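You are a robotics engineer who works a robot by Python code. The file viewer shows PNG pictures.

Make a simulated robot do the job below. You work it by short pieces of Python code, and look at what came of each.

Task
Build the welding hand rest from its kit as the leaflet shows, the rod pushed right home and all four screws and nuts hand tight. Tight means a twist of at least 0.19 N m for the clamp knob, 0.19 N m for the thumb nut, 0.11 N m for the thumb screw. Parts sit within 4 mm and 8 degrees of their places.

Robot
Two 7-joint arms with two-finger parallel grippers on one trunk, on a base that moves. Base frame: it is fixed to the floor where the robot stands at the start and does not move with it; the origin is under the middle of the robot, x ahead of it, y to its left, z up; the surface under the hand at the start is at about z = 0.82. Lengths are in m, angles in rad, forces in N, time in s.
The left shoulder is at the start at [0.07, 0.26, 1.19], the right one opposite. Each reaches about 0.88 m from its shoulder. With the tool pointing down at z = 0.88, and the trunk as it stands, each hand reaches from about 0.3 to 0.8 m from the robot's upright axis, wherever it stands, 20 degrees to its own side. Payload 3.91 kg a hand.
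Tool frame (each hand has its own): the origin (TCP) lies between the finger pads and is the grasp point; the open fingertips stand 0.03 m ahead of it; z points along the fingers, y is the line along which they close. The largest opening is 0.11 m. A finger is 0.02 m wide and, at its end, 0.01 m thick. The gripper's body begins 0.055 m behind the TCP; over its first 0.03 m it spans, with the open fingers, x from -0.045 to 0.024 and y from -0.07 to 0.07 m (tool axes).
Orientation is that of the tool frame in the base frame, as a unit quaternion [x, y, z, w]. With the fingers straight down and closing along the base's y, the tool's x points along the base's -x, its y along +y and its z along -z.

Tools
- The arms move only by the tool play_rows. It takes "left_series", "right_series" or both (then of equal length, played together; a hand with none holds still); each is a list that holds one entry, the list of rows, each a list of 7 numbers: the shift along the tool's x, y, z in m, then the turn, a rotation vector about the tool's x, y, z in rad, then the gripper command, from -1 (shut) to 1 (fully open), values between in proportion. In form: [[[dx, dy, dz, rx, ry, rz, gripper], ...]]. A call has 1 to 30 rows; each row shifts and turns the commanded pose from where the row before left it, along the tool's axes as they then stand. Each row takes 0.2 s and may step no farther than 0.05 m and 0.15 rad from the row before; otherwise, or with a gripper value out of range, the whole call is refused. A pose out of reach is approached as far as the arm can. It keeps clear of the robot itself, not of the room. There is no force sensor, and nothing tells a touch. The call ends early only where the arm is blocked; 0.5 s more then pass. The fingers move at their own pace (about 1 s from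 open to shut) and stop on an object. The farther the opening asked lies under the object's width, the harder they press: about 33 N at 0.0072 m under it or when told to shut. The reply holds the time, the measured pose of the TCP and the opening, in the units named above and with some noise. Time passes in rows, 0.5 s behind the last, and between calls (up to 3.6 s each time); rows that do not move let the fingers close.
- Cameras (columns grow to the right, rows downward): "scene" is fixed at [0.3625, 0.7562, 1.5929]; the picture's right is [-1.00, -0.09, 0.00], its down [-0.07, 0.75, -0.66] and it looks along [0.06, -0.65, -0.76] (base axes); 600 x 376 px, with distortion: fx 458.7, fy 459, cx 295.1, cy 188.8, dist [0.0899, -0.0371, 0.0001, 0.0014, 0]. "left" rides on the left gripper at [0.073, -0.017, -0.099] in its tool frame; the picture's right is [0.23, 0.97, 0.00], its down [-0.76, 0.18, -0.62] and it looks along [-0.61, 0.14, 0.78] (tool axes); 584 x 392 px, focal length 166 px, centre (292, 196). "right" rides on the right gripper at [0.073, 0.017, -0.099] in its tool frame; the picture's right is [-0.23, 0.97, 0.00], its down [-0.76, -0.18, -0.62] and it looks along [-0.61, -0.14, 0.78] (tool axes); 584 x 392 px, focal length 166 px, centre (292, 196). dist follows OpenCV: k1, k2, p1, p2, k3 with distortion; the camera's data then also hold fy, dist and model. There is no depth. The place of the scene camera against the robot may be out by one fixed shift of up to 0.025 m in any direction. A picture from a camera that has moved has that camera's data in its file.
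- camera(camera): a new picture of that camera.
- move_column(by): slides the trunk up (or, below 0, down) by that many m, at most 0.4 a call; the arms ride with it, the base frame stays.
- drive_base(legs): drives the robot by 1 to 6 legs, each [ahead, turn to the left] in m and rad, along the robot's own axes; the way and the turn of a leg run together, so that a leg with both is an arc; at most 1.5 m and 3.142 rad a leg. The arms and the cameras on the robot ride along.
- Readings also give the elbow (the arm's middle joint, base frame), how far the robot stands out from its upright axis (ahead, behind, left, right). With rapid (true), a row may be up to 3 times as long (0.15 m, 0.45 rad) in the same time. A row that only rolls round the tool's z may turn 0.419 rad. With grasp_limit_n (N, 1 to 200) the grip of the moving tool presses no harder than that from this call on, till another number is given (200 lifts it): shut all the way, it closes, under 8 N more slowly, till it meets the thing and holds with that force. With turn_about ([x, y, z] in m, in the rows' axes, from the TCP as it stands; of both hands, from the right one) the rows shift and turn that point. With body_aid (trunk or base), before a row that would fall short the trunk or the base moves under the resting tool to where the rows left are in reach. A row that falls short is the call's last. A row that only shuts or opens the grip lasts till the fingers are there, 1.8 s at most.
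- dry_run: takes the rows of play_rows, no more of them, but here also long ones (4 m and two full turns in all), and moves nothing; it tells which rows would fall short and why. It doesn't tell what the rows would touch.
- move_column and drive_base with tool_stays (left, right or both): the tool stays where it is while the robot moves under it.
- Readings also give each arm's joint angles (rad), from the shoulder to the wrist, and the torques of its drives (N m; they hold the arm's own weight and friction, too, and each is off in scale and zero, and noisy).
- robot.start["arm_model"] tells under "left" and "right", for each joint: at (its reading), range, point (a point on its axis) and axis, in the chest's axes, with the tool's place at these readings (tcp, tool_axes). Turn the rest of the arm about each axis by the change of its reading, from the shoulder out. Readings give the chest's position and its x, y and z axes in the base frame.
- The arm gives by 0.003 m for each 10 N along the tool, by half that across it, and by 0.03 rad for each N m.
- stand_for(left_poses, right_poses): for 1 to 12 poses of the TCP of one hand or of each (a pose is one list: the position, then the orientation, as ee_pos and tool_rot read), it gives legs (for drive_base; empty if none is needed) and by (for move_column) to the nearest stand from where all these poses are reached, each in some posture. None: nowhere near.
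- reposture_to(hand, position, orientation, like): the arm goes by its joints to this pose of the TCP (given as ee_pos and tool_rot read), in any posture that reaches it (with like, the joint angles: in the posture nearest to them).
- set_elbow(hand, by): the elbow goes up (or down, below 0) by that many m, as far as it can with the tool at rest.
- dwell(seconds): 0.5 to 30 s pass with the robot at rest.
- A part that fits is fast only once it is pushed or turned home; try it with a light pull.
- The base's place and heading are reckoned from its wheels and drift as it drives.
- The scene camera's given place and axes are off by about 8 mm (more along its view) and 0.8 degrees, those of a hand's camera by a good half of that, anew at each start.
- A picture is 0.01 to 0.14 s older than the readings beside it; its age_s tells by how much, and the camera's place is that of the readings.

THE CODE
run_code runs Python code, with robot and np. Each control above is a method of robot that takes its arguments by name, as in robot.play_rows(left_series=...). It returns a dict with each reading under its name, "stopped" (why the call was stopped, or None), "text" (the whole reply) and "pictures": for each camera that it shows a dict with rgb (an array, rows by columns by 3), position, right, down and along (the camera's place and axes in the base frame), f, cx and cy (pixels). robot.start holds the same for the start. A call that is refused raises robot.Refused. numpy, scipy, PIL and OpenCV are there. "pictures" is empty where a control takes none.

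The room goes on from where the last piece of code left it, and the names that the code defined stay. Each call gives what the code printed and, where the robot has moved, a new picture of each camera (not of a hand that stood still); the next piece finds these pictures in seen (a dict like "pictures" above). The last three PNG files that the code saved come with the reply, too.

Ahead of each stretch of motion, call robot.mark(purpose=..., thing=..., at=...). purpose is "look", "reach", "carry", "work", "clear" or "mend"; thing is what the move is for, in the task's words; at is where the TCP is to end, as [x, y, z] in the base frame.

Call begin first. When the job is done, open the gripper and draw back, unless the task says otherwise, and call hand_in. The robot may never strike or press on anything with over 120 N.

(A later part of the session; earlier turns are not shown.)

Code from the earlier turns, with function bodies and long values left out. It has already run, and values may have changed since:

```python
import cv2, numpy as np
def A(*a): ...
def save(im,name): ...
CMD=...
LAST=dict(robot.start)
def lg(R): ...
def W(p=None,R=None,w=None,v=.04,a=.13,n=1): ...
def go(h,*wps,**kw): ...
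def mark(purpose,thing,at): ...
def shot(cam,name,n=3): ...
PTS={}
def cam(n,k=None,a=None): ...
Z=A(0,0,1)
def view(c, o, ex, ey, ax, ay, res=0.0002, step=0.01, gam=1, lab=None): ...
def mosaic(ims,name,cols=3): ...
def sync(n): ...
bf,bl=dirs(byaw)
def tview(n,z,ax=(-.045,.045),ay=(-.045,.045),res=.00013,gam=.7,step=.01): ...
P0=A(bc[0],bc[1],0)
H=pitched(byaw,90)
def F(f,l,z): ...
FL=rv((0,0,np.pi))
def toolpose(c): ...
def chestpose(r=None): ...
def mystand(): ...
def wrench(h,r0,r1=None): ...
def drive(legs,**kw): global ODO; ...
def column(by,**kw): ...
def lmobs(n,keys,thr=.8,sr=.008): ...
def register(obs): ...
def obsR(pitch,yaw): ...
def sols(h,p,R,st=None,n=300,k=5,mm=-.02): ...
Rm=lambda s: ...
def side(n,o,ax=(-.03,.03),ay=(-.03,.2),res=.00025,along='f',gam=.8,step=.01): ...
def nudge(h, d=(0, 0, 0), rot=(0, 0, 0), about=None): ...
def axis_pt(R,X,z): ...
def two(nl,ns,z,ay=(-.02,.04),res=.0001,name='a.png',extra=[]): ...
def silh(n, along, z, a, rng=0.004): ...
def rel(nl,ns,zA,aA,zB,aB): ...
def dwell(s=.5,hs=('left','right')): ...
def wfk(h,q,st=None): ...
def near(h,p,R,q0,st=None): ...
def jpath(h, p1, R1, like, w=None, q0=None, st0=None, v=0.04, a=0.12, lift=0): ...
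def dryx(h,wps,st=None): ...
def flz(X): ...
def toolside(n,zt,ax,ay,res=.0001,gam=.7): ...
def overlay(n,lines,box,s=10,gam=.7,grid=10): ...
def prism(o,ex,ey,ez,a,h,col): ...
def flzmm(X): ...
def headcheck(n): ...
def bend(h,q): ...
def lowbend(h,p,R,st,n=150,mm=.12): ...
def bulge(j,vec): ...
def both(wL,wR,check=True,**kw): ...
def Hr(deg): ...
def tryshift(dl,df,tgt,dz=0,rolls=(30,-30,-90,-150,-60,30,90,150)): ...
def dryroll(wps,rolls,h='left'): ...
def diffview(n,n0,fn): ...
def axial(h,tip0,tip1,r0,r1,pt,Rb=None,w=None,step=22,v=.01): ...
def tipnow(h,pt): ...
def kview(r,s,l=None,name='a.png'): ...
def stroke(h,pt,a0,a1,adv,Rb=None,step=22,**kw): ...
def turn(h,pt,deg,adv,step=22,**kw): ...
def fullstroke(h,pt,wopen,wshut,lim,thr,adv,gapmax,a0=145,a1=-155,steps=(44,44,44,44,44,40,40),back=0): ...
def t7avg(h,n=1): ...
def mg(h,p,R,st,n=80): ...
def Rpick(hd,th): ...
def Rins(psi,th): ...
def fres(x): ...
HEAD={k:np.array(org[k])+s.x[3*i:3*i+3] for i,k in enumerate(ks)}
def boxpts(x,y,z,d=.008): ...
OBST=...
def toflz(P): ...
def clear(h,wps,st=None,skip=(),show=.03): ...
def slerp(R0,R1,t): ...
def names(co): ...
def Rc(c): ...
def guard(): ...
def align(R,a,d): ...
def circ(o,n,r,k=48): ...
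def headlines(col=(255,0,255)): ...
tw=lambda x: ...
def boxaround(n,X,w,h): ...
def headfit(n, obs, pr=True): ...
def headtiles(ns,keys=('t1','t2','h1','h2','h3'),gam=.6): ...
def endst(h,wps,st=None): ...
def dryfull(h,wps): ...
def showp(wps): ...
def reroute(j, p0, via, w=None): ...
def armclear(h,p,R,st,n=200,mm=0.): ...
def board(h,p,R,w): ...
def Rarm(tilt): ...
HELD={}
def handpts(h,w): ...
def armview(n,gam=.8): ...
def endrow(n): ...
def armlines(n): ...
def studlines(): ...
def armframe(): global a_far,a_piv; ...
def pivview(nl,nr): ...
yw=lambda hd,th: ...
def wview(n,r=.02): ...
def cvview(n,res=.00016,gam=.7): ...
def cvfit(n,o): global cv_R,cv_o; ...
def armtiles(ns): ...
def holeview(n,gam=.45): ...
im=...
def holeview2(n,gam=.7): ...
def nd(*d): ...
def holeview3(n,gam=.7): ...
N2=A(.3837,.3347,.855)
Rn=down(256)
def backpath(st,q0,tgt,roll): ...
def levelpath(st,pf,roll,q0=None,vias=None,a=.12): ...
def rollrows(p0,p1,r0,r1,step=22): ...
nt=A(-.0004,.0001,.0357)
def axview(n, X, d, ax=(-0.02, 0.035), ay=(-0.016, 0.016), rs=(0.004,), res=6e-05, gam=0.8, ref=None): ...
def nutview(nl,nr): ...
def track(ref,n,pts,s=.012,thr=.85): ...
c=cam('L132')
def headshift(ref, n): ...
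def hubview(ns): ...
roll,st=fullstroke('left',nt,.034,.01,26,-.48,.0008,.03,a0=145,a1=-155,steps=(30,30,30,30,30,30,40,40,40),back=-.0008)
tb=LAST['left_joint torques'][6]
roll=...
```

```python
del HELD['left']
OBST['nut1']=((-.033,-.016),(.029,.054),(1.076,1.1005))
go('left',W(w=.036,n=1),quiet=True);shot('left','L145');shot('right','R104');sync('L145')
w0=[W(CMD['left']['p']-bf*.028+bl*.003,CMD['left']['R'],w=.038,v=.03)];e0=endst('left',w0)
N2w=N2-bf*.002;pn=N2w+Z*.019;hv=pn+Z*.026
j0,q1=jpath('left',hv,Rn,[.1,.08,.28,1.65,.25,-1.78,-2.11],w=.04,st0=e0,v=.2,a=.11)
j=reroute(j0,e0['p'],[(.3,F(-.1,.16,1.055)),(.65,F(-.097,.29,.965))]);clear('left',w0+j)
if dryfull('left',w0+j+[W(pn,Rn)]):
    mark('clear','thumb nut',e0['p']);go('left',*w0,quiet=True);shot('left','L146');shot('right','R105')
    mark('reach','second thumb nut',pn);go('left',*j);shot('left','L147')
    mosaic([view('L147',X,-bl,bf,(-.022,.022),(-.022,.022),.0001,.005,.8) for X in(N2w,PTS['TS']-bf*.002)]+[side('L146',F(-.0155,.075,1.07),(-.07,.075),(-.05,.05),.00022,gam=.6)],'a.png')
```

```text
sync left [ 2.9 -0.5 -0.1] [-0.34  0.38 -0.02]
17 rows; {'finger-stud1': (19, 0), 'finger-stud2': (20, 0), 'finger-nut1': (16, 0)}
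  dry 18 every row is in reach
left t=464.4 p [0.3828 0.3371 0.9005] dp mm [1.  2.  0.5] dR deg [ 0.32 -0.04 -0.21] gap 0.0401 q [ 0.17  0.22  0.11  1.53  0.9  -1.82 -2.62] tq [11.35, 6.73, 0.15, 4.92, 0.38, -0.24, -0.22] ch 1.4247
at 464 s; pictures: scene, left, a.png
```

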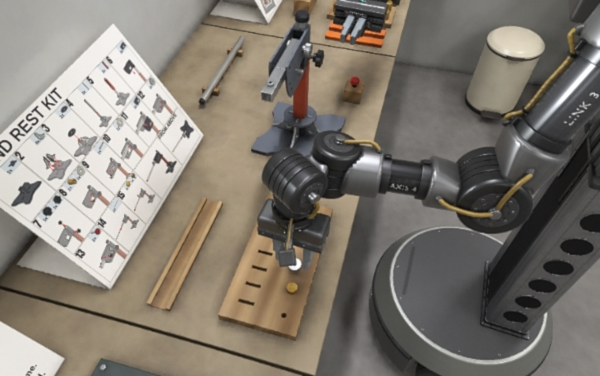

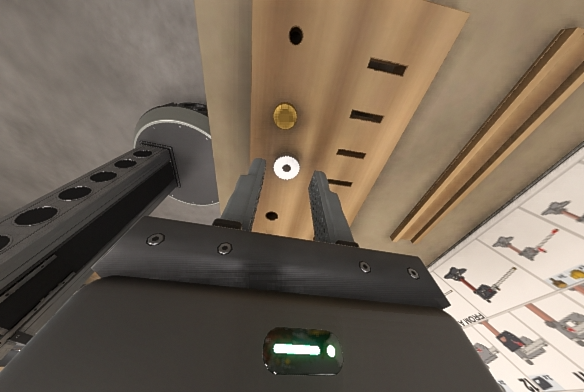

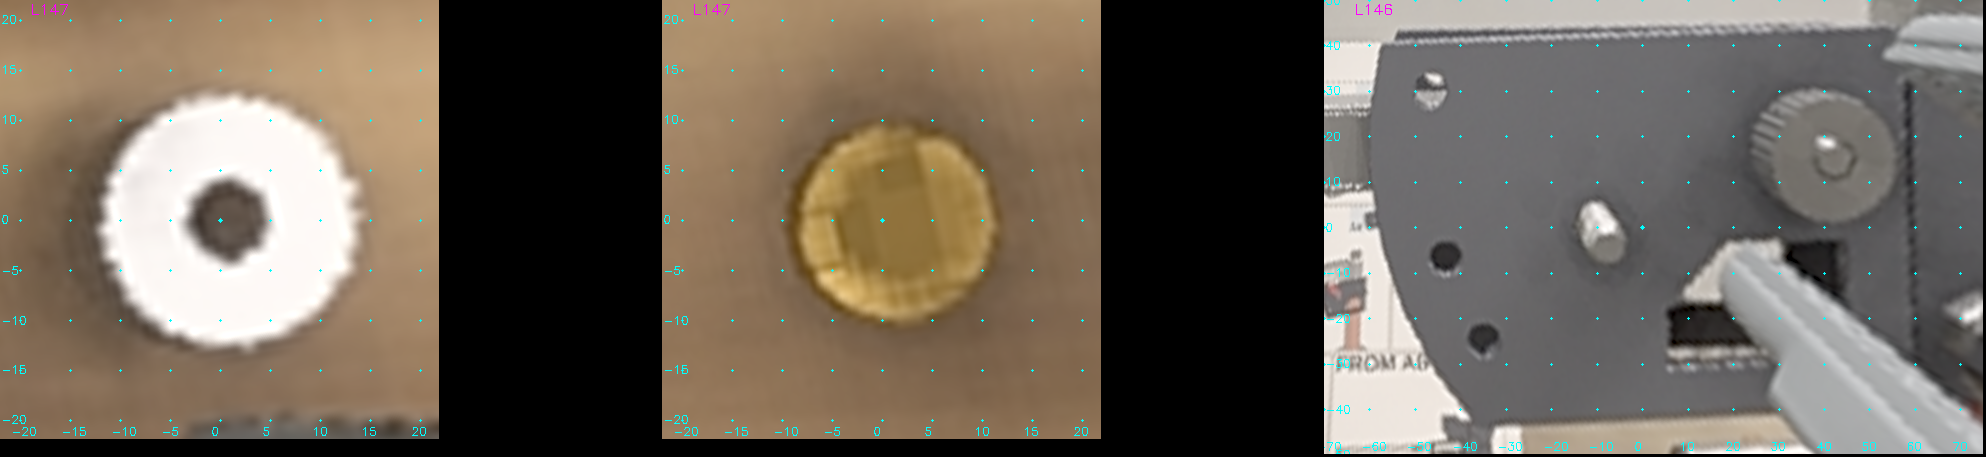

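```python
import inspect
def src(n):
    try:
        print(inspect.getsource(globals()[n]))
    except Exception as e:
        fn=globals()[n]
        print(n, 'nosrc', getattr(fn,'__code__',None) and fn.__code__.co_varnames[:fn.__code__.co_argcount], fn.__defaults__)
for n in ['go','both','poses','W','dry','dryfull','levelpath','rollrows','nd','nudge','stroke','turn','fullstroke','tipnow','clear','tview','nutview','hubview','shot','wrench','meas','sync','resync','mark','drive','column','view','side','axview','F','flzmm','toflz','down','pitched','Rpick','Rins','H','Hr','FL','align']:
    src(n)
print(CMD)
print(pn,hv,N2w)
```

```text
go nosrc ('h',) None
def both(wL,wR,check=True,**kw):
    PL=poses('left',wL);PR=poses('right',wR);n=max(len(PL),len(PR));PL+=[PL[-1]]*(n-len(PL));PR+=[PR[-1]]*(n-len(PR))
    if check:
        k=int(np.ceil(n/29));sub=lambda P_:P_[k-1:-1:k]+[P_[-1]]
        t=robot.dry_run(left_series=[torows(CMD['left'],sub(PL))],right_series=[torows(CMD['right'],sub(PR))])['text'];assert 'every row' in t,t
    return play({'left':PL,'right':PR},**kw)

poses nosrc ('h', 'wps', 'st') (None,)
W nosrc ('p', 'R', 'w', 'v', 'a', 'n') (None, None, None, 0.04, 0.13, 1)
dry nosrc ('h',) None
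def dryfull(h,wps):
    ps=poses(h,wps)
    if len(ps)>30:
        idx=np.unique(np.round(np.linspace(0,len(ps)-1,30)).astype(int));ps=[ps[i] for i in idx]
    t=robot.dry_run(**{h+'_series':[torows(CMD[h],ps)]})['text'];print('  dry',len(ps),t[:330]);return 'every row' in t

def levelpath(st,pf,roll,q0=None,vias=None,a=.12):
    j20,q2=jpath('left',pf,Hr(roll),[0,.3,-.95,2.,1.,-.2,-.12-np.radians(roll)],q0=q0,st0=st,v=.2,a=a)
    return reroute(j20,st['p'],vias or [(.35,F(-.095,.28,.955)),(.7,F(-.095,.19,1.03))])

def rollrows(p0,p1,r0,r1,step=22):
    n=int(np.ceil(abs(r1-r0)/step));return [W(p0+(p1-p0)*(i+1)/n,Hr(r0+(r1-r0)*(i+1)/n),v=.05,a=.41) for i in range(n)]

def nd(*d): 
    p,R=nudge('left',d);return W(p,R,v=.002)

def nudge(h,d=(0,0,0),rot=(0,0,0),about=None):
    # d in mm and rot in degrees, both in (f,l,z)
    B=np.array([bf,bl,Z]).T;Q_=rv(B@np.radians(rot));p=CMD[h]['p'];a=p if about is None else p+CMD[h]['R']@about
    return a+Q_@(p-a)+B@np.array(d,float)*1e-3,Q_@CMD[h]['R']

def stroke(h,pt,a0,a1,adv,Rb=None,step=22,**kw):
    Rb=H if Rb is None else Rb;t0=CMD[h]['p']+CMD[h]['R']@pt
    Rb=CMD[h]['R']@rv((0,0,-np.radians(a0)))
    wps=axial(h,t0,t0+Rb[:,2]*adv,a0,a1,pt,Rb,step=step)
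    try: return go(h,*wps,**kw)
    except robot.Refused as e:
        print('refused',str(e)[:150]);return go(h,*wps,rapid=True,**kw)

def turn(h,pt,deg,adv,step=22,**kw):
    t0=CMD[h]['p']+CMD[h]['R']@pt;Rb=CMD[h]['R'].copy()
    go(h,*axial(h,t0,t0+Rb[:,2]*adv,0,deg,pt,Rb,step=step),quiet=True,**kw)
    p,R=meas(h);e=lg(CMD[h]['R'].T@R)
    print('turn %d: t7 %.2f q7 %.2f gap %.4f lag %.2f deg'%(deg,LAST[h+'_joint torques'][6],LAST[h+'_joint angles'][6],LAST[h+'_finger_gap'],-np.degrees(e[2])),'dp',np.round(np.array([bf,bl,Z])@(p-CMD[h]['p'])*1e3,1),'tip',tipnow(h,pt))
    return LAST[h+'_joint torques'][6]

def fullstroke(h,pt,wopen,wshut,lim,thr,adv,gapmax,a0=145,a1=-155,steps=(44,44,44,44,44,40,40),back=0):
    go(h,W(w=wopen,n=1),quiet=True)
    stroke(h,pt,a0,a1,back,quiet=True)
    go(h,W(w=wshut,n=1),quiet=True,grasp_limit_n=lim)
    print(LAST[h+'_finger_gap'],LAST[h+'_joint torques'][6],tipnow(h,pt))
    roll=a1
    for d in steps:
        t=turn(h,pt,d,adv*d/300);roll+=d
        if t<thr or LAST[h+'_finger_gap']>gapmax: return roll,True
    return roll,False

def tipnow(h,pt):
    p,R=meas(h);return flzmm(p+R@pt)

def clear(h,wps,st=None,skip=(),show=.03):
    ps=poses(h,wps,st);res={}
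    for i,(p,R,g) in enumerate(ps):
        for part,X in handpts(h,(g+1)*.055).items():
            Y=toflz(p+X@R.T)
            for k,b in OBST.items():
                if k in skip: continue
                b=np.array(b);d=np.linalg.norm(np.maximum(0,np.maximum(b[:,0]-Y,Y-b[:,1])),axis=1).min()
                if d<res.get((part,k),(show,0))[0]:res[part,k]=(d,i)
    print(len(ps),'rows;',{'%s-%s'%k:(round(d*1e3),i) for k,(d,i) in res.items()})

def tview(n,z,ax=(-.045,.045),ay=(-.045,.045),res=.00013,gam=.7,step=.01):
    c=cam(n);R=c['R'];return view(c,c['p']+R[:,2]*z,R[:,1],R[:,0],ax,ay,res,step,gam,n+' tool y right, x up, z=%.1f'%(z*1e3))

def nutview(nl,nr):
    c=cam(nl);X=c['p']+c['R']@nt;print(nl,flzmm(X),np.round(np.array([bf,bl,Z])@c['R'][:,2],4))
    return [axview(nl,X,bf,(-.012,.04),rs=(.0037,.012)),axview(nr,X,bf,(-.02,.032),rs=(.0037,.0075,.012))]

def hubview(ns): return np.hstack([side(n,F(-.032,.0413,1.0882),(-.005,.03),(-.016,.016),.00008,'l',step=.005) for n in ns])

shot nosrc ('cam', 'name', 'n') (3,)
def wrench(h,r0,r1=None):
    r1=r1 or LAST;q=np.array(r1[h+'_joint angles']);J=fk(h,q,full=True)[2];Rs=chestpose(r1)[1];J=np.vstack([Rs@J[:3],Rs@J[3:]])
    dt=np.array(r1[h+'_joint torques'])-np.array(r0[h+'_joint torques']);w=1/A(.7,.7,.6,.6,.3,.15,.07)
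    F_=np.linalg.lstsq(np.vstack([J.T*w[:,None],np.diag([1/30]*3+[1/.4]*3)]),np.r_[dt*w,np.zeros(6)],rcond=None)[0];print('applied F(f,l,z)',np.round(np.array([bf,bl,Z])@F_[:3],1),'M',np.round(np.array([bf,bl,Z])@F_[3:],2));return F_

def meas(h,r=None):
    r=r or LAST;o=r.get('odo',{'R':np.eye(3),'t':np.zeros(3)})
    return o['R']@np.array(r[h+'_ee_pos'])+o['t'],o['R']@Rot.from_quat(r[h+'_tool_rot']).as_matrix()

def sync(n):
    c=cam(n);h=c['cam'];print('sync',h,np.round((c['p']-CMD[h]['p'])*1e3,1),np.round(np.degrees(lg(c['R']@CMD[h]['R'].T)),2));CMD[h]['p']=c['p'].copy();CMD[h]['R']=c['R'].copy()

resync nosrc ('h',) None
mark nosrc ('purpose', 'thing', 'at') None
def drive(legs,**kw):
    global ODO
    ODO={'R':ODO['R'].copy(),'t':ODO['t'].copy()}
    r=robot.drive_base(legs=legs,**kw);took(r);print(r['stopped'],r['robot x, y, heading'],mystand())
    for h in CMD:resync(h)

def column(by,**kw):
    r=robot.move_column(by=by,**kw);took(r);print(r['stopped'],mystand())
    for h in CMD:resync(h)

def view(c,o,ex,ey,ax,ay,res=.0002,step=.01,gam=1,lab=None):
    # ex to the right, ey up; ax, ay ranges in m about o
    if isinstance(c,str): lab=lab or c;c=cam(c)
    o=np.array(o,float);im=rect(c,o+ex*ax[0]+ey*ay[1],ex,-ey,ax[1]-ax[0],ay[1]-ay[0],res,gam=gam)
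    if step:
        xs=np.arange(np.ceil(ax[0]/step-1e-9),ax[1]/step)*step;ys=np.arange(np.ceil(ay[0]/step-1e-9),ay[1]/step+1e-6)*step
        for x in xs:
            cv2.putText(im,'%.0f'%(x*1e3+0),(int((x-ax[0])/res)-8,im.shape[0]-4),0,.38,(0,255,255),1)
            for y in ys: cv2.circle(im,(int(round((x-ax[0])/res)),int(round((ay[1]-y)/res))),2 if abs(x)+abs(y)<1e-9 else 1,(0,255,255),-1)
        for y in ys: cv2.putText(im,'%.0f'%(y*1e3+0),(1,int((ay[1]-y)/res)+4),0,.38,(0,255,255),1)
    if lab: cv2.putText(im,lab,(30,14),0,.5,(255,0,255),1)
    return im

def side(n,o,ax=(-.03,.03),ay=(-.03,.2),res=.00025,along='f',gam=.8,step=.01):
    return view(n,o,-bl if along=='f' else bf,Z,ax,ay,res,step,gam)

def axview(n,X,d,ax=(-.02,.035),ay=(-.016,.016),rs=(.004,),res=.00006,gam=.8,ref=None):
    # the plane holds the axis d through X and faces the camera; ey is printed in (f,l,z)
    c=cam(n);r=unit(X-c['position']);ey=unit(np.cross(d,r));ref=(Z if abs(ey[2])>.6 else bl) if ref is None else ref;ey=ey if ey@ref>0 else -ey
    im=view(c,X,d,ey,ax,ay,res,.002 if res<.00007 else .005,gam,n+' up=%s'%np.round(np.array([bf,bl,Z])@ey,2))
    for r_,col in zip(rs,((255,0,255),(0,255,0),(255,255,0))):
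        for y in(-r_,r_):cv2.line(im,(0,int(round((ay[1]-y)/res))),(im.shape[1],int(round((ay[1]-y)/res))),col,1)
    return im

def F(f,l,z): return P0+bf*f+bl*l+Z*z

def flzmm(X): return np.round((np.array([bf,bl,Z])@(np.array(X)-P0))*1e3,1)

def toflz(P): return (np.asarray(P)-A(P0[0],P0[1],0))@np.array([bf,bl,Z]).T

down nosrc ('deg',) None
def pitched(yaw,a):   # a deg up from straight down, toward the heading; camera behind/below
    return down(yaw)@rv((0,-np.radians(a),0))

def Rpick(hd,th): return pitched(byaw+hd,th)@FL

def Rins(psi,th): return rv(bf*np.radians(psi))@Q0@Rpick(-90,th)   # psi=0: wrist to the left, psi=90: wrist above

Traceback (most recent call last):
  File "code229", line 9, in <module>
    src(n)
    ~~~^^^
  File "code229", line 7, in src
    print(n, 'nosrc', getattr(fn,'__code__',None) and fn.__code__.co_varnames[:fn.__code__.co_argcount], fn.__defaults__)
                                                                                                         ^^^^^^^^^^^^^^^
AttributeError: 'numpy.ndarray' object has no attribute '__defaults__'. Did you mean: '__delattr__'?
at 464 s; pictures: none, as the robot has not moved
```

```python
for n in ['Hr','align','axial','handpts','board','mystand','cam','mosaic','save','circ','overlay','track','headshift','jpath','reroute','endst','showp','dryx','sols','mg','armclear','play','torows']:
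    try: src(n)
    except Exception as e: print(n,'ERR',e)
print({h:{k:(np.round(x,4) if k!='R' else None) for k,x in CMD[h].items()} for h in CMD})
print(pn,hv,N2w,flzmm(pn),P0,bf,bl)
print(OBST,HELD)
print(H,FL)
```

```text
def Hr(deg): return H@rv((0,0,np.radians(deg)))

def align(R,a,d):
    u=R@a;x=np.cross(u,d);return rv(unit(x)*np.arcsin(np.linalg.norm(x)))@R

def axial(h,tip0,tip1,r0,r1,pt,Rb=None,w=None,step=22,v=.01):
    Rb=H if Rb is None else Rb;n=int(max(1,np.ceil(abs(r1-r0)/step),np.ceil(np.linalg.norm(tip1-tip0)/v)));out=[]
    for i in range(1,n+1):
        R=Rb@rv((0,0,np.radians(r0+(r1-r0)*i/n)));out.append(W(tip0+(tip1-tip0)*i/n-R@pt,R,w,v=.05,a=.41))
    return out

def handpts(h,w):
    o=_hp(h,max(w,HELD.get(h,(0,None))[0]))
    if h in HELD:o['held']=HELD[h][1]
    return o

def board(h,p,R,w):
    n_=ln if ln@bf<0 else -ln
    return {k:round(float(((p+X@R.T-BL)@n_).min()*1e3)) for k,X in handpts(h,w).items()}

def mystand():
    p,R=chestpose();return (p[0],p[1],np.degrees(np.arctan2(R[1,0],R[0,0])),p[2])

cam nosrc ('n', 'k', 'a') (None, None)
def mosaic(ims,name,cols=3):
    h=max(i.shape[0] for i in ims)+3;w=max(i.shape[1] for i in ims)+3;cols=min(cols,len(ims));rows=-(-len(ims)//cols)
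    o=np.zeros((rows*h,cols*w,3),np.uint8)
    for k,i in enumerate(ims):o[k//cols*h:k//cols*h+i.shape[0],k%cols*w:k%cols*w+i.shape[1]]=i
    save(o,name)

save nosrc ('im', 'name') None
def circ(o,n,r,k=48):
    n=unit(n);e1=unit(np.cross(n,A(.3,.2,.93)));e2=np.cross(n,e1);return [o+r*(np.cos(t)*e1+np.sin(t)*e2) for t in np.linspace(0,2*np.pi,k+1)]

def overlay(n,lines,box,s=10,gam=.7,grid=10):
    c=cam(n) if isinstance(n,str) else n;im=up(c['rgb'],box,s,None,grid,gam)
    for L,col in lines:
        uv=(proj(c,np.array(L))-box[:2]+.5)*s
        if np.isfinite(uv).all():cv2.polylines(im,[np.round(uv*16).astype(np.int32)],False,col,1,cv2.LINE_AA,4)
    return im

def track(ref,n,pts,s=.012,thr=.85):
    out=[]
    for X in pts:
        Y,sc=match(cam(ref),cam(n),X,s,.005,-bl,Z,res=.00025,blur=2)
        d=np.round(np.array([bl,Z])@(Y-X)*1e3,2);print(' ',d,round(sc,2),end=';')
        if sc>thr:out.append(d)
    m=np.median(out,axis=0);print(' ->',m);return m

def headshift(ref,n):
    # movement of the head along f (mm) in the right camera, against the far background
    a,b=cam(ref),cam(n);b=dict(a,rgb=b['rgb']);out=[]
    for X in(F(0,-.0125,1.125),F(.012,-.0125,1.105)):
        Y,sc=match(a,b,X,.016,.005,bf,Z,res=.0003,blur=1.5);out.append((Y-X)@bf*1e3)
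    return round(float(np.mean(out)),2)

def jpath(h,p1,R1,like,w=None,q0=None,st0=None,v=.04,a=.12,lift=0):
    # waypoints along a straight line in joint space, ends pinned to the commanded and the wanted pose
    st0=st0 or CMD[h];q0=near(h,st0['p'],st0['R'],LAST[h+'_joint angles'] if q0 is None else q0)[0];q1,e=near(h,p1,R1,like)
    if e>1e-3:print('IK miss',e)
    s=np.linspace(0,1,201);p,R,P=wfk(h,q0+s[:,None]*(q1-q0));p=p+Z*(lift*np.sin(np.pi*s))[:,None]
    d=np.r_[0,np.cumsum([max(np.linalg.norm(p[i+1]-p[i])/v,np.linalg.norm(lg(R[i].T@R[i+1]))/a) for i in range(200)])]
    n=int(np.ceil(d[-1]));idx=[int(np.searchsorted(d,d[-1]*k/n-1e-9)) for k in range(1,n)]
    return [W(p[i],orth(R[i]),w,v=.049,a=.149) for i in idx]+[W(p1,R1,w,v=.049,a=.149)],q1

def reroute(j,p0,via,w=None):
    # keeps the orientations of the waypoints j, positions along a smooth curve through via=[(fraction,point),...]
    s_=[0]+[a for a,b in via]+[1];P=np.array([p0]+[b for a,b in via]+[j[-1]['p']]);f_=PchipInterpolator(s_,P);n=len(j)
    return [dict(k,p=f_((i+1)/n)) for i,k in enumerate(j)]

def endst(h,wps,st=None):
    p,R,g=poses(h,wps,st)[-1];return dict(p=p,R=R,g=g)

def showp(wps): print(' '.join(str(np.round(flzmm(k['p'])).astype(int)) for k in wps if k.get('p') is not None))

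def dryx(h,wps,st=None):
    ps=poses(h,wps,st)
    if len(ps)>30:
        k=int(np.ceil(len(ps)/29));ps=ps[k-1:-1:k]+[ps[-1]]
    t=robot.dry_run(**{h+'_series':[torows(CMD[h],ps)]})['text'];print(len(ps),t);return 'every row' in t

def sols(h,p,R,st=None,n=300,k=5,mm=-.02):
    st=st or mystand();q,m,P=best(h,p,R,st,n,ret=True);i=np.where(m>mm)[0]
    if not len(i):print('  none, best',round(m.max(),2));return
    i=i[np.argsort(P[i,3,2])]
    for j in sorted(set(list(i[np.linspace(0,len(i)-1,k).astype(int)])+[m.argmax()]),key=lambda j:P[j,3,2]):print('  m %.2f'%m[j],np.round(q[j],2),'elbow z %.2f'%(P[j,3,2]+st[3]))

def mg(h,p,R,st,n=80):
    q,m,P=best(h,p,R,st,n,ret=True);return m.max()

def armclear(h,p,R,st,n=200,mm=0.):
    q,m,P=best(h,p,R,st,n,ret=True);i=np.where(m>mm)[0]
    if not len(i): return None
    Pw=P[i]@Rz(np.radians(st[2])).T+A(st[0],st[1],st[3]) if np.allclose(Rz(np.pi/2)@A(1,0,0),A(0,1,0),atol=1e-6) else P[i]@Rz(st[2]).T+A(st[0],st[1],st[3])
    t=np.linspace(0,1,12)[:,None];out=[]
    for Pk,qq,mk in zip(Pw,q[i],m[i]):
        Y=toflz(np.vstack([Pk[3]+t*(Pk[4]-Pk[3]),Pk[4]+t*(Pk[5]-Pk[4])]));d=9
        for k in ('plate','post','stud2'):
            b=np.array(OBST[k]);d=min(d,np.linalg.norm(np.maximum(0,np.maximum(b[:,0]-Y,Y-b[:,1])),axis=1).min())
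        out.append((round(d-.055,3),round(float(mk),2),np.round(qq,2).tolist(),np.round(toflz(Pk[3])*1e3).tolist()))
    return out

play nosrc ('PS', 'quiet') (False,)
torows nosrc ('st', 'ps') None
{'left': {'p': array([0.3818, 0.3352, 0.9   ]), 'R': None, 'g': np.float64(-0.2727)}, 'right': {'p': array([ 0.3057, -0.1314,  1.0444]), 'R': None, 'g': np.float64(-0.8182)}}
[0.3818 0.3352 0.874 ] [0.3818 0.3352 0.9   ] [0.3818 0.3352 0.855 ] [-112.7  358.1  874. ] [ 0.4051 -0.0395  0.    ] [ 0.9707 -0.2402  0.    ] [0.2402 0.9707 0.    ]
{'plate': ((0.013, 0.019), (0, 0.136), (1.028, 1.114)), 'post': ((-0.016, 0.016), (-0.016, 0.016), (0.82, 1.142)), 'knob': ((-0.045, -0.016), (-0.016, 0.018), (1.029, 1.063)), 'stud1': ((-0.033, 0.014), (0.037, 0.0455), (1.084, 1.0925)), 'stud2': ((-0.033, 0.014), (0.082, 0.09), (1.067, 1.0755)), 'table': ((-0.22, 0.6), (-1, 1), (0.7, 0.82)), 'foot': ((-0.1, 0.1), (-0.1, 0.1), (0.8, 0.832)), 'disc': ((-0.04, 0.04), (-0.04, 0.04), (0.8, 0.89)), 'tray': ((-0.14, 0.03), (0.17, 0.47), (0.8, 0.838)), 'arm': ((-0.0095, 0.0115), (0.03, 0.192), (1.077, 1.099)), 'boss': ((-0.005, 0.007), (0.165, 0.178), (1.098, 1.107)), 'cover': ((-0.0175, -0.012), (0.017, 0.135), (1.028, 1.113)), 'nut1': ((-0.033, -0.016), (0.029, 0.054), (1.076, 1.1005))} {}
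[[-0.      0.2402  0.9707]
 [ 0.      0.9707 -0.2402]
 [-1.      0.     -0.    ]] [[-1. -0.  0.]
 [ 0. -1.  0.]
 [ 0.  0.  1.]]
at 464 s; pictures: none, as the robot has not moved
```

```python
n=shot('left');print(n);c=cam(n)
print(np.round(np.array([bf,bl,Z])@(c['p']-CMD['left']['p'])*1e3,1),np.round(np.degrees(lg(CMD['left']['R'].T@c['R'])),2))
im=view(c,N2w,-bl,bf,(-.03,.03),(-.03,.03),.0001,.005,.7,n)
for r in (.012,.0075):cv2.circle(im,(300,300),int(r/.0001),(255,0,255),1)
mosaic([im,cv2.resize(c['rgb'],(894,600))],'a.png')
```

```text
Traceback (most recent call last):
  File "code231", line 1, in <module>
    n=shot('left');print(n);c=cam(n)
TypeError: shot() missing 1 required positional argument: 'name'
at 464 s; pictures: none, as the robot has not moved
```

```python
shot('left','L148');n='L148';c=cam(n)
print(np.round(np.array([bf,bl,Z])@(c['p']-CMD['left']['p'])*1e3,1),np.round(np.degrees(lg(CMD['left']['R'].T@c['R'])),2))
im=view(c,N2w,-bl,bf,(-.03,.03),(-.03,.03),.0001,.005,.7,n)
for r in (.012,.0075):cv2.circle(im,(300,300),int(r/.0001),(255,0,255),1)
mosaic([im,cv2.resize(c['rgb'],(894,600))],'a.png')
```

```text
[1.4 1.9 0.8] [0.09 0.38 0.28]
at 464 s; pictures: a.png
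```

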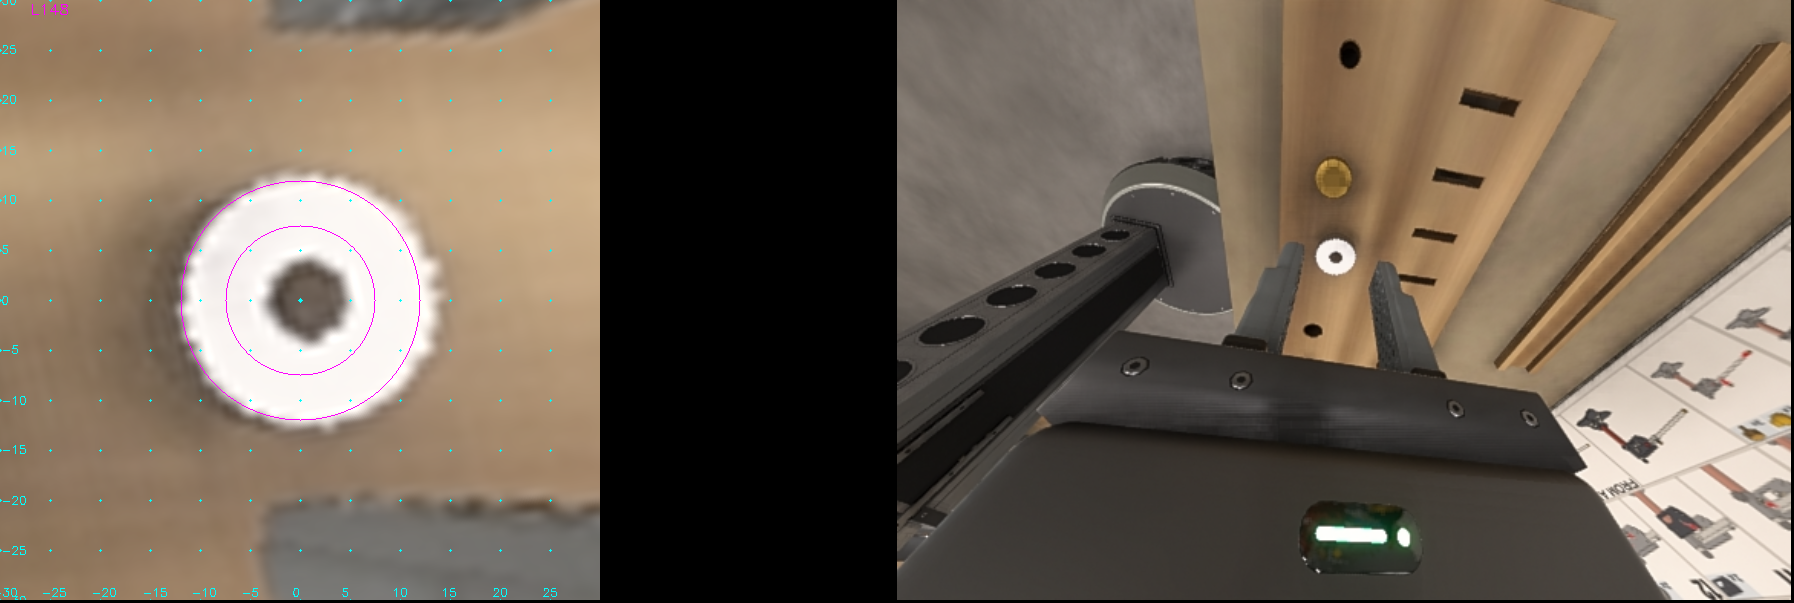

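```python
p1=pn-bl*.0017-bf*.0006
mark('reach','second thumb nut',p1)
go('left',W(p1,Rn,w=.036,v=.013))
shot('left','L149');c=cam('L149')
print(np.round(np.array([bf,bl,Z])@(c['p']-CMD['left']['p'])*1e3,1),np.round(np.degrees(lg(CMD['left']['R'].T@c['R'])),2))
im=tview('L149',.02,(-.03,.03),(-.03,.03),.0001,.7,.005)
cv2.circle(im,(300,300),125,(255,0,255),1)
mosaic([im],'a.png')
```

```text
left t=465.5 p [0.3819 0.3355 0.8749] dp mm [1.1 1.9 0.9] dR deg [0.41 0.03 0.2 ] gap 0.0361 q [ 0.18  0.14  0.21  1.46  0.79 -1.71 -2.6 ] tq [12.39, 5.89, -0.18, 5.3, 0.48, -0.15, -0.08] ch 1.4248
[1.5 2.2 0.7] [ 0.11  0.37 -0.18]
at 466 s; pictures: scene, left, a.png
```

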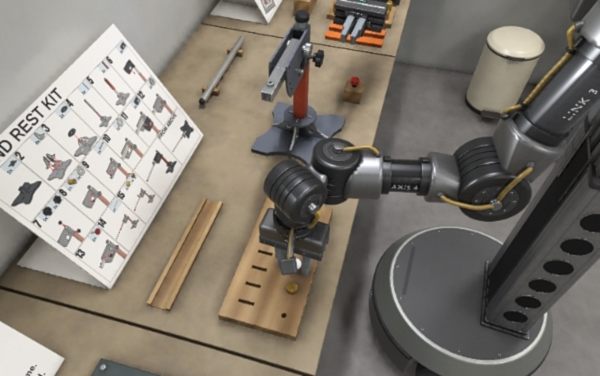

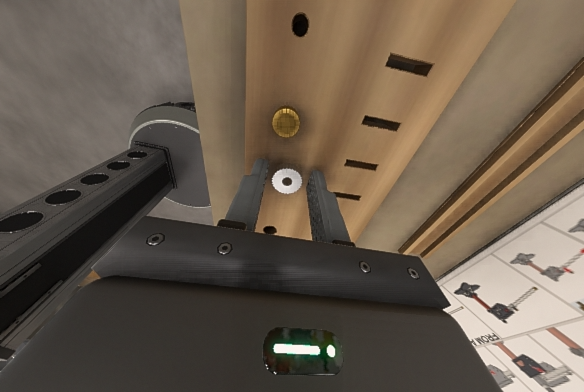

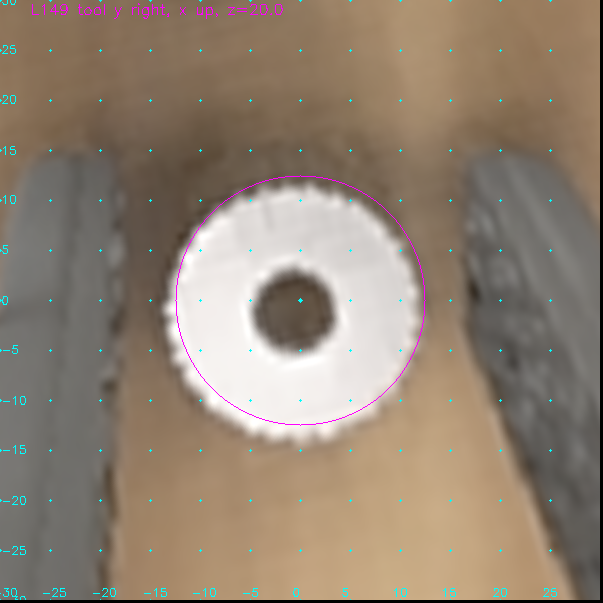

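```python
p2=p1-Rn[:,0]*.0009
go('left',W(p2,Rn,v=.002),W(w=.01,n=1),grasp_limit_n=14)
shot('left','L150')
im=tview('L150',.02,(-.03,.03),(-.03,.03),.0001,.7,.005)
cv2.circle(im,(300,300),125,(255,0,255),1)
mosaic([im],'a.png')
g_=[W(p2+Z*.012,Rn,v=.006),W(p2+Z*.026,Rn,v=.014)]
e1=endst('left',g_)
pf=F(-.095,.14,1.07)
j2=levelpath(e1,pf,60)
tg=F(*HEAD['t2'])-bf*(.018+.037)
j3=rollrows(pf,tg,60,-150)
print(HEAD['t2'],flzmm(tg))
HELD['left']=(.025,np.array(circ(A(0,0,.02),A(0,0,1),.0125,12)+circ(A(0,0,.036),A(0,0,1),.0075,12)))
showp(j2);showp(j3)
clear('left',g_+j2+j3);dryfull('left',g_+j2+j3)
```

```text
left t=466.8 p [0.3818 0.3348 0.8754] dp mm [1.2 2.  1.4] dR deg [0.41 0.03 0.2 ] gap 0.024 q [ 0.18  0.15  0.21  1.46  0.79 -1.71 -2.59] tq [11.55, 5.63, -0.64, 4.96, 0.49, -0.28, -0.09] ch 1.4248
[-0.0321  0.086   1.0714] [ -87.1   86.  1071.4]
[-110  344  907] [-108  332  915] [-105  321  924] [-102  309  933] [-99 296 942] [-96 284 952] [-93 271 962] [-92 256 974] [-92 241 987] [ -93  225 1000] [ -94  211 1013] [ -95  197 1024] [ -95  186 1034] [ -95  175 1042] [ -95  165 1050] [ -95  156 1058] [ -95  147 1064] [ -95  140 1070]
[ -94  135 1070] [ -93  129 1070] [ -93  124 1070] [ -92  118 1071] [ -91  113 1071] [ -90  108 1071] [ -90  102 1071] [ -89   97 1071] [ -88   91 1071] [ -87   86 1071]
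31 rows; {'finger-tray': (12, 0), 'held-table': (24, 0), 'held-tray': (6, 0), 'finger-stud2': (25, 30), 'held-stud2': (18, 30), 'finger-nut1': (26, 30)}
  dry 30 left hand would fall short: row 16, 17, 18, 19, 20, 21, 22, 23, 24, 25, 26, 27, 28, 29, 30 (row 16: joint 3, 6 at its end (1 is at the shoulder); short by 0.013 m and 0.105 rad; another posture of the arm reaches the last pose; with body_aid the robot looks for a place from which the rows are in reach)
at 467 s; pictures: scene, left, a.png
```

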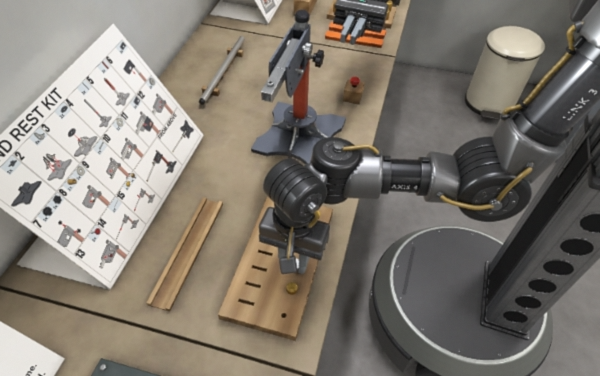

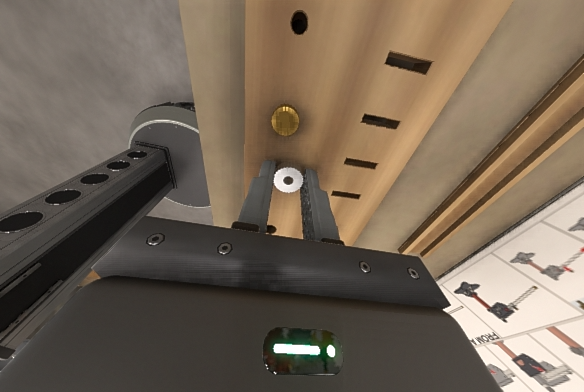

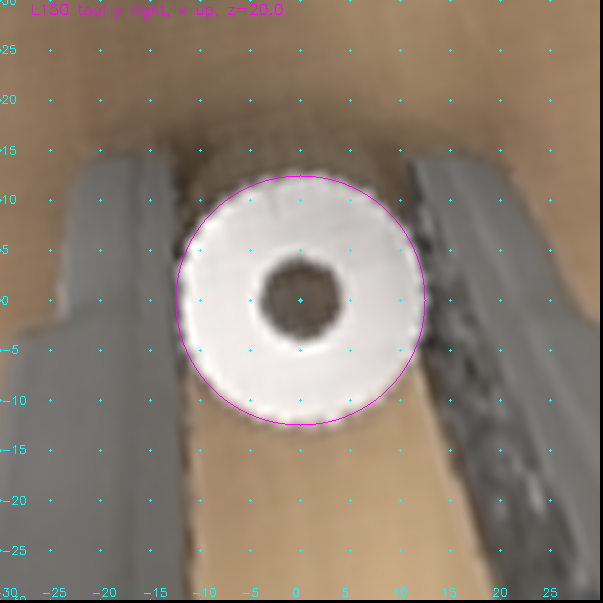

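```python
for pf_,roll in [(F(-.095,.10,1.08),60),(F(-.095,.11,1.072),60),(F(-.09,.10,1.072),60),(F(-.095,.10,1.072),40),(F(-.095,.10,1.072),80),(F(-.09,.12,1.072),30)]:
    j2=levelpath(e1,pf_,roll);j3=rollrows(pf_,tg,roll,-150)
    print(flzmm(pf_),roll,len(j2),len(j3));dryfull('left',g_+j2+j3)
sols('left',tg,Hr(-150));sols('left',tg,Hr(145));sols('left',tg+bf*.034,Hr(-155));sols('left',tg+bf*.034,Hr(145))
```

```text
[ -95.  100. 1080.] 60 18 10
  dry 30 left hand would fall short: row 16, 17, 18, 19, 20, 21, 22, 23, 24, 25, 26, 27, 28, 29, 30 (row 16: joint 3, 6 at its end (1 is at the shoulder); short by 0.012 m and 0.087 rad; another posture of the arm reaches the last pose; with body_aid the robot looks for a place from which the rows are in reach)
[ -95.  110. 1072.] 60 18 10
  dry 30 left hand would fall short: row 16, 17, 18, 19, 20, 21, 22, 23, 24, 25, 26, 27, 28, 29, 30 (row 16: joint 3, 6 at its end (1 is at the shoulder); short by 0.012 m and 0.087 rad; another posture of the arm reaches the last pose; with body_aid the robot looks for a place from which the rows are in reach)
[ -90.  100. 1072.] 60 18 10
  dry 30 left hand would fall short: row 16, 17, 18, 19, 20, 21, 22, 23, 24, 25, 26, 27, 28, 29, 30 (row 16: joint 3, 6 at its end (1 is at the shoulder); short by 0.012 m and 0.07 rad; another posture of the arm reaches the last pose; with body_aid the robot looks for a place from which the rows are in reach)
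[ -95.  100. 1072.] 40 19 9
  dry 30 left hand would fall short: row 17, 18, 19, 20, 21, 22, 23, 24, 25, 26, 27, 28, 29, 30 (row 17: joint 3, 6 at its end (1 is at the shoulder); short by 0.018 m and 0.122 rad; another posture of the arm reaches the last pose; with body_aid the robot looks for a place from which the rows are in reach)
[ -95.  100. 1072.] 80 17 11
  dry 30 left hand would fall short: row 16, 17, 18, 19, 20, 21, 22, 23, 24, 25, 26, 27, 28, 29, 30 (row 16: joint 3, 6 at its end (1 is at the shoulder); short by 0.026 m and 0.157 rad; another posture of the arm reaches the last pose; with body_aid the robot looks for a place from which the rows are in reach)
[ -90.  120. 1072.] 30 20 9
  dry 30 left hand would fall short: row 17, 18, 19, 20, 21, 22, 23, 24, 25, 26, 27, 28, 29, 30 (row 17: joint 3, 6 at its end (1 is at the shoulder); short by 0.007 m and 0.052 rad; another posture of the arm reaches the last pose; with body_aid the robot looks for a place from which the rows are in reach)
  m 0.14 [-0.25  0.19 -0.63  2.04  0.65 -0.13  2.53] elbow z 1.06
  m 0.14 [-0.21  0.25 -0.72  2.04  0.75 -0.14  2.55] elbow z 1.06
  m 0.14 [-0.08  0.36 -0.95  2.03  1.   -0.18  2.6 ] elbow z 1.06
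  m 0.15 [ 0.04  0.42 -1.15  2.01  1.18 -0.22  2.63] elbow z 1.07
  m 0.15 [ 0.12  0.45 -1.28  2.    1.29 -0.24  2.65] elbow z 1.07
  m -0.01 [ 0.26  0.47 -1.49  1.99  1.48 -0.29  2.68] elbow z 1.09
  m 0.14 [-0.26  0.18 -0.6   2.04  0.62 -0.13 -2.63] elbow z 1.06
  m 0.14 [-0.15  0.31 -0.83  2.03  0.87 -0.16 -2.57] elbow z 1.06
  m 0.15 [-0.    0.4  -1.08  2.02  1.11 -0.2  -2.53] elbow z 1.07
  m 0.15 [ 0.11  0.45 -1.27  2.01  1.28 -0.24 -2.5 ] elbow z 1.07
  m 0.15 [ 0.12  0.45 -1.27  2.    1.29 -0.24 -2.5 ] elbow z 1.07
  m -0.01 [ 0.26  0.47 -1.49  1.99  1.48 -0.29 -2.47] elbow z 1.09
  m 0.27 [-0.21  0.1  -0.49  1.98  0.5  -0.15  2.61] elbow z 1.05
  m 0.31 [-0.16  0.19 -0.62  1.98  0.65 -0.17  2.65] elbow z 1.05
  m 0.31 [-0.13  0.23 -0.69  1.97  0.72 -0.18  2.67] elbow z 1.05
  m 0.30 [-0.08  0.28 -0.79  1.97  0.83 -0.2   2.7 ] elbow z 1.05
  m 0.22 [ 0.12  0.42 -1.14  1.94  1.16 -0.27  2.78] elbow z 1.07
  m -0.01 [ 0.37  0.47 -1.53  1.91  1.48 -0.37  2.85] elbow z 1.10
  m 0.29 [-0.21  0.11 -0.51  1.98  0.52 -0.15 -2.62] elbow z 1.05
  m 0.07 [-0.26 -0.01 -0.33  1.99  0.32 -0.13 -2.68] elbow z 1.05
  m 0.32 [-0.01  0.34 -0.91  1.96  0.94 -0.22 -2.5 ] elbow z 1.06
  m 0.32 [ 0.09  0.4  -1.09  1.95  1.11 -0.26 -2.46] elbow z 1.07
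  m 0.19 [ 0.21  0.45 -1.29  1.93  1.28 -0.31 -2.42] elbow z 1.08
  m -0.02 [ 0.37  0.47 -1.54  1.91  1.48 -0.38 -2.39] elbow z 1.10
at 467 s; pictures: scene
```

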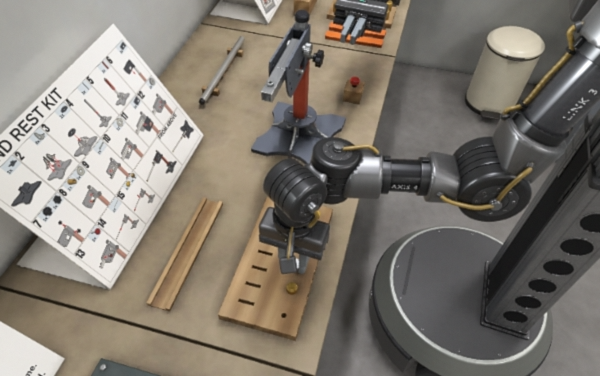

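```python
print(LAST['left_joint angles'],[ (j['range']) for j in robot.start['arm_model']['left']['joints']] if 'joints' in robot.start['arm_model']['left'] else robot.start['arm_model']['left'].keys())
def tryp(pf_,roll,like,vias=None,a=.12):
    j20,q2=jpath('left',pf_,Hr(roll),like,st0=e1,v=.2,a=a)
    j2=reroute(j20,e1['p'],vias) if vias else j20
    j3=rollrows(pf_,tg,roll,-150)
    print(flzmm(pf_),roll,np.round(q2,2),len(j2),len(j3));showp(j2[::2]);ok=dryfull('left',g_+j2+j3)
    return ok,j2,j3
for roll in (60,110):
  for like in ([-.2,.2,-.65,2.,.7,-.15,0],[0,.3,-.95,2.,1.,-.2,0]):
    like[6]=-.12-np.radians(roll)
    tryp(F(-.092,.11,1.072),roll,like)
    tryp(F(-.092,.11,1.072),roll,like,[(.35,F(-.075,.28,.955)),(.7,F(-.075,.21,1.03))])
```

```text
[0.176, 0.147, 0.206, 1.464, 0.791, -1.709, -2.592] dict_keys(['at', 'range', 'point', 'axis', 'slides', 'tcp', 'tool_axes'])
[ -92.  110. 1072.] 60 [-0.25  0.27 -0.63  2.07  0.68 -0.14 -1.08] 18 10
[-106  359  900] [-88 359 905] [-69 346 917] [-53 321 934] [-43 286 956] [-41 246 979] [ -48  203 1004] [ -62  162 1031] [ -80  127 1058]
  dry 30 every row is in reach
[ -92.  110. 1072.] 60 [-0.25  0.27 -0.63  2.07  0.68 -0.14 -1.08] 18 10
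[-105  343  907] [-90 319 924] [-80 295 942] [-73 272 962] [-72 252 987] [ -74  230 1013] [ -75  204 1034] [ -80  171 1051] [ -88  132 1066]
  dry 30 left hand would fall short: row 17, 18, 19, 20, 21, 22, 23, 24, 25, 26, 27, 28, 29, 30 (row 17: joint 3, 6 at its end (1 is at the shoulder); short by 0.01 m and 0.07 rad; another posture of the arm reaches the last pose; with body_aid the robot looks for a place from which the rows are in reach)
[ -92.  110. 1072.] 60 [-0.09  0.42 -0.94  2.05  0.99 -0.18 -1.02] 18 10
[-101  359  904] [-78 359 915] [-54 347 932] [-35 322 952] [-25 288 974] [-24 247 996] [ -34  204 1018] [ -52  162 1040] [ -78  125 1062]
  dry 30 every row is in reach
[ -92.  110. 1072.] 60 [-0.09  0.42 -0.94  2.05  0.99 -0.18 -1.02] 18 10
[-105  343  907] [-90 319 924] [-80 295 942] [-73 272 962] [-72 252 987] [ -74  230 1013] [ -75  204 1034] [ -80  171 1051] [ -88  132 1066]
  dry 30 left hand would fall short: row 17, 18, 19, 20, 21, 22, 23, 24, 25, 26, 27, 28, 29, 30 (row 17: joint 3, 6 at its end (1 is at the shoulder); short by 0.018 m and 0.105 rad; another posture of the arm reaches the last pose; with body_aid the robot looks for a place from which the rows are in reach)
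[ -92.  110. 1072.] 110 [-0.25  0.27 -0.63  2.07  0.68 -0.14 -1.95] 16 12
[-105  360  900] [-88 359 905] [-68 345 918] [-52 317 937] [-42 277 961] [-43 230 988] [ -55  179 1020] [ -78  130 1055]
  dry 30 every row is in reach
[ -92.  110. 1072.] 110 [-0.25  0.27 -0.63  2.07  0.68 -0.14 -1.95] 16 12
[-104  342  908] [-88 314 927] [-77 288 948] [-72 263 973] [ -73  240 1002] [ -75  213 1028] [ -79  178 1048] [ -87  134 1065]
  dry 30 left hand would fall short: row 16, 17, 18, 19, 20, 21, 22, 23, 24, 25, 26, 27, 28, 29, 30 (row 16: joint 3, 6 at its end (1 is at the shoulder); short by 0.019 m and 0.105 rad; another posture of the arm reaches the last pose; with body_aid the robot looks for a place from which the rows are in reach)
[ -92.  110. 1072.] 110 [-0.09  0.42 -0.94  2.05  0.99 -0.18 -1.9 ] 16 12
[-101  359  904] [-77 359 915] [-52 346 933] [-34 318 955] [-24 280 978] [ -26  232 1004] [ -43  180 1031] [ -74  131 1059]
  dry 30 every row is in reach
[ -92.  110. 1072.] 110 [-0.09  0.42 -0.94  2.05  0.99 -0.18 -1.9 ] 16 12
[-104  342  908] [-88 314 927] [-77 288 948] [-72 263 973] [ -73  240 1002] [ -75  213 1028] [ -79  178 1048] [ -87  134 1065]
  dry 30 left hand would fall short: row 16, 17, 18, 19, 20, 21, 22, 23, 24, 25, 26, 27, 28, 29, 30 (row 16: joint 3, 6 at its end (1 is at the shoulder); short by 0.024 m and 0.122 rad; another posture of the arm reaches the last pose; with body_aid the robot looks for a place from which the rows are in reach)
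at 467 s; pictures: scene
```

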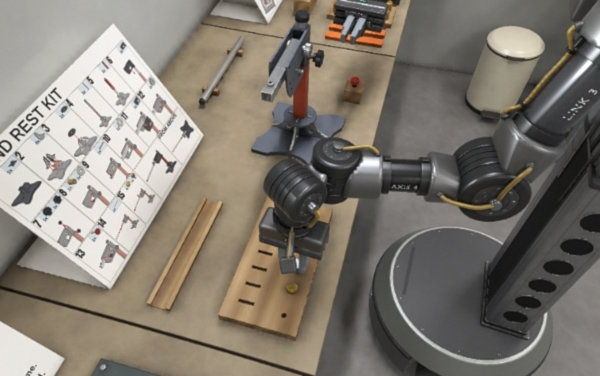

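```python
roll=60;pf=F(-.095,.11,1.072)
j20,q2=jpath('left',pf,Hr(roll),[-.25,.2,-.6,2.05,.65,-.15,-1.1],st0=e1,v=.2,a=.12)
for k_ in (0,.01,.02):
    n_=len(j20);j2=[dict(k,p=k['p']-bf*k_*np.sin(np.pi*((i+1)/n_)**1.5)+Z*.008*np.sin(np.pi*((i+1)/n_)**.5)) for i,k in enumerate(j20)]
    j3=rollrows(pf,tg,roll,-150);showp(j2[::2])
    clear('left',g_+j2+j3,show=.05);dryfull('left',g_+j2+j3)
```

```text
[-106  359  905] [-89 358 912] [-69 342 925] [-54 313 943] [-46 275 964] [-46 231 989] [ -56  186 1016] [ -72  146 1043] [ -95  110 1072]
30 rows; {'finger-table': (30, 0), 'finger-tray': (12, 0), 'held-table': (24, 0), 'held-tray': (6, 0), 'body-arm': (35, 12), 'finger-arm': (33, 17), 'held-cover': (20, 17), 'finger-cover': (24, 17), 'held-plate': (49, 16), 'held-arm': (40, 18), 'finger-stud2': (25, 29), 'held-stud2': (18, 29), 'finger-nut1': (26, 29), 'finger-stud1': (33, 29), 'held-nut1': (31, 29), 'held-stud1': (39, 29), 'finger-knob': (46, 29)}
  dry 30 every row is in reach
[-106  359  905] [-91 358 912] [-74 342 925] [-61 313 943] [-55 275 964] [-56 231 989] [ -65  186 1016] [ -78  146 1043] [ -95  110 1072]
30 rows; {'finger-table': (30, 0), 'finger-tray': (12, 0), 'held-table': (24, 0), 'held-tray': (6, 0), 'body-arm': (44, 12), 'finger-arm': (38, 17), 'finger-cover': (29, 17), 'held-cover': (25, 17), 'held-arm': (42, 29), 'finger-stud2': (25, 29), 'held-stud2': (18, 29), 'finger-nut1': (26, 29), 'finger-stud1': (33, 29), 'held-nut1': (31, 29), 'held-stud1': (39, 29), 'finger-knob': (46, 29)}
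  dry 30 every row is in reach
[-107  359  905] [-93 358 912] [-79 342 925] [-69 313 943] [-65 275 964] [-66 231 989] [ -73  186 1016] [ -83  146 1043] [ -95  110 1072]
30 rows; {'finger-table': (30, 0), 'finger-tray': (12, 0), 'held-table': (24, 0), 'held-tray': (6, 0), 'finger-arm': (43, 17), 'finger-cover': (34, 17), 'held-cover': (30, 17), 'held-arm': (42, 29), 'finger-stud2': (25, 29), 'held-stud2': (18, 29), 'finger-nut1': (26, 29), 'finger-stud1': (33, 29), 'held-nut1': (31, 29), 'held-stud1': (39, 29), 'finger-knob': (46, 29)}
  dry 30 every row is in reach
at 467 s; pictures: scene
```

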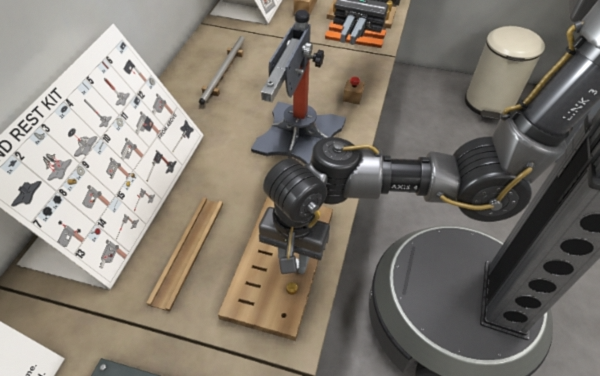

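```python
k_=.01;n_=len(j20);j2=[dict(k,p=k['p']-bf*k_*np.sin(np.pi*((i+1)/n_)**1.5)+Z*.008*np.sin(np.pi*((i+1)/n_)**.5)) for i,k in enumerate(j20)]
j3=rollrows(pf,tg,roll,-150)
mark('carry','second thumb nut',tg)
go('left',*(g_+j2))
print(LAST['left_finger_gap'],LAST['left_joint angles'])
if LAST['left_finger_gap']>.02 and dryfull('left',j3):
    go('left',*j3,rapid=True)
    shot('left','L151');shot('right','R106')
    mosaic(nutview('L151','R106')+[tview('L151',.02,(-.03,.03),(-.03,.03),.0001,.7,.005)],'a.png',2)
```

```text
left t=471.4 p [0.3402 0.0893 1.0694] dp mm [ 0.9 -0.8 -2.6] dR deg [ 0.2  -0.12 -0.06] gap 0.0241 q [-0.39 -0.02 -0.24  2.08  0.2  -0.1  -1.18] tq [3.35, -1.36, -1.29, 6.71, 0.09, 0.9, -0.17] ch 1.4249
0.0241 [-0.393, -0.021, -0.237, 2.077, 0.202, -0.103, -1.183]
  dry 10 every row is in reach
left t=474.0 p [0.3424 0.0644 1.0707] dp mm [ 1.1 -0.5 -0.7] dR deg [0.49 0.   0.04] gap 0.0241 q [-0.39 -0.15 -0.19  2.05  0.11 -0.09  2.4 ] tq [3.24, -4.18, -1.94, 6.18, -0.09, 0.87, -0.16] ch 1.4249
L151 [ -50.5   85.3 1070.7] [ 1.      0.0007 -0.0022]
at 474 s; pictures: scene, left, a.png
```

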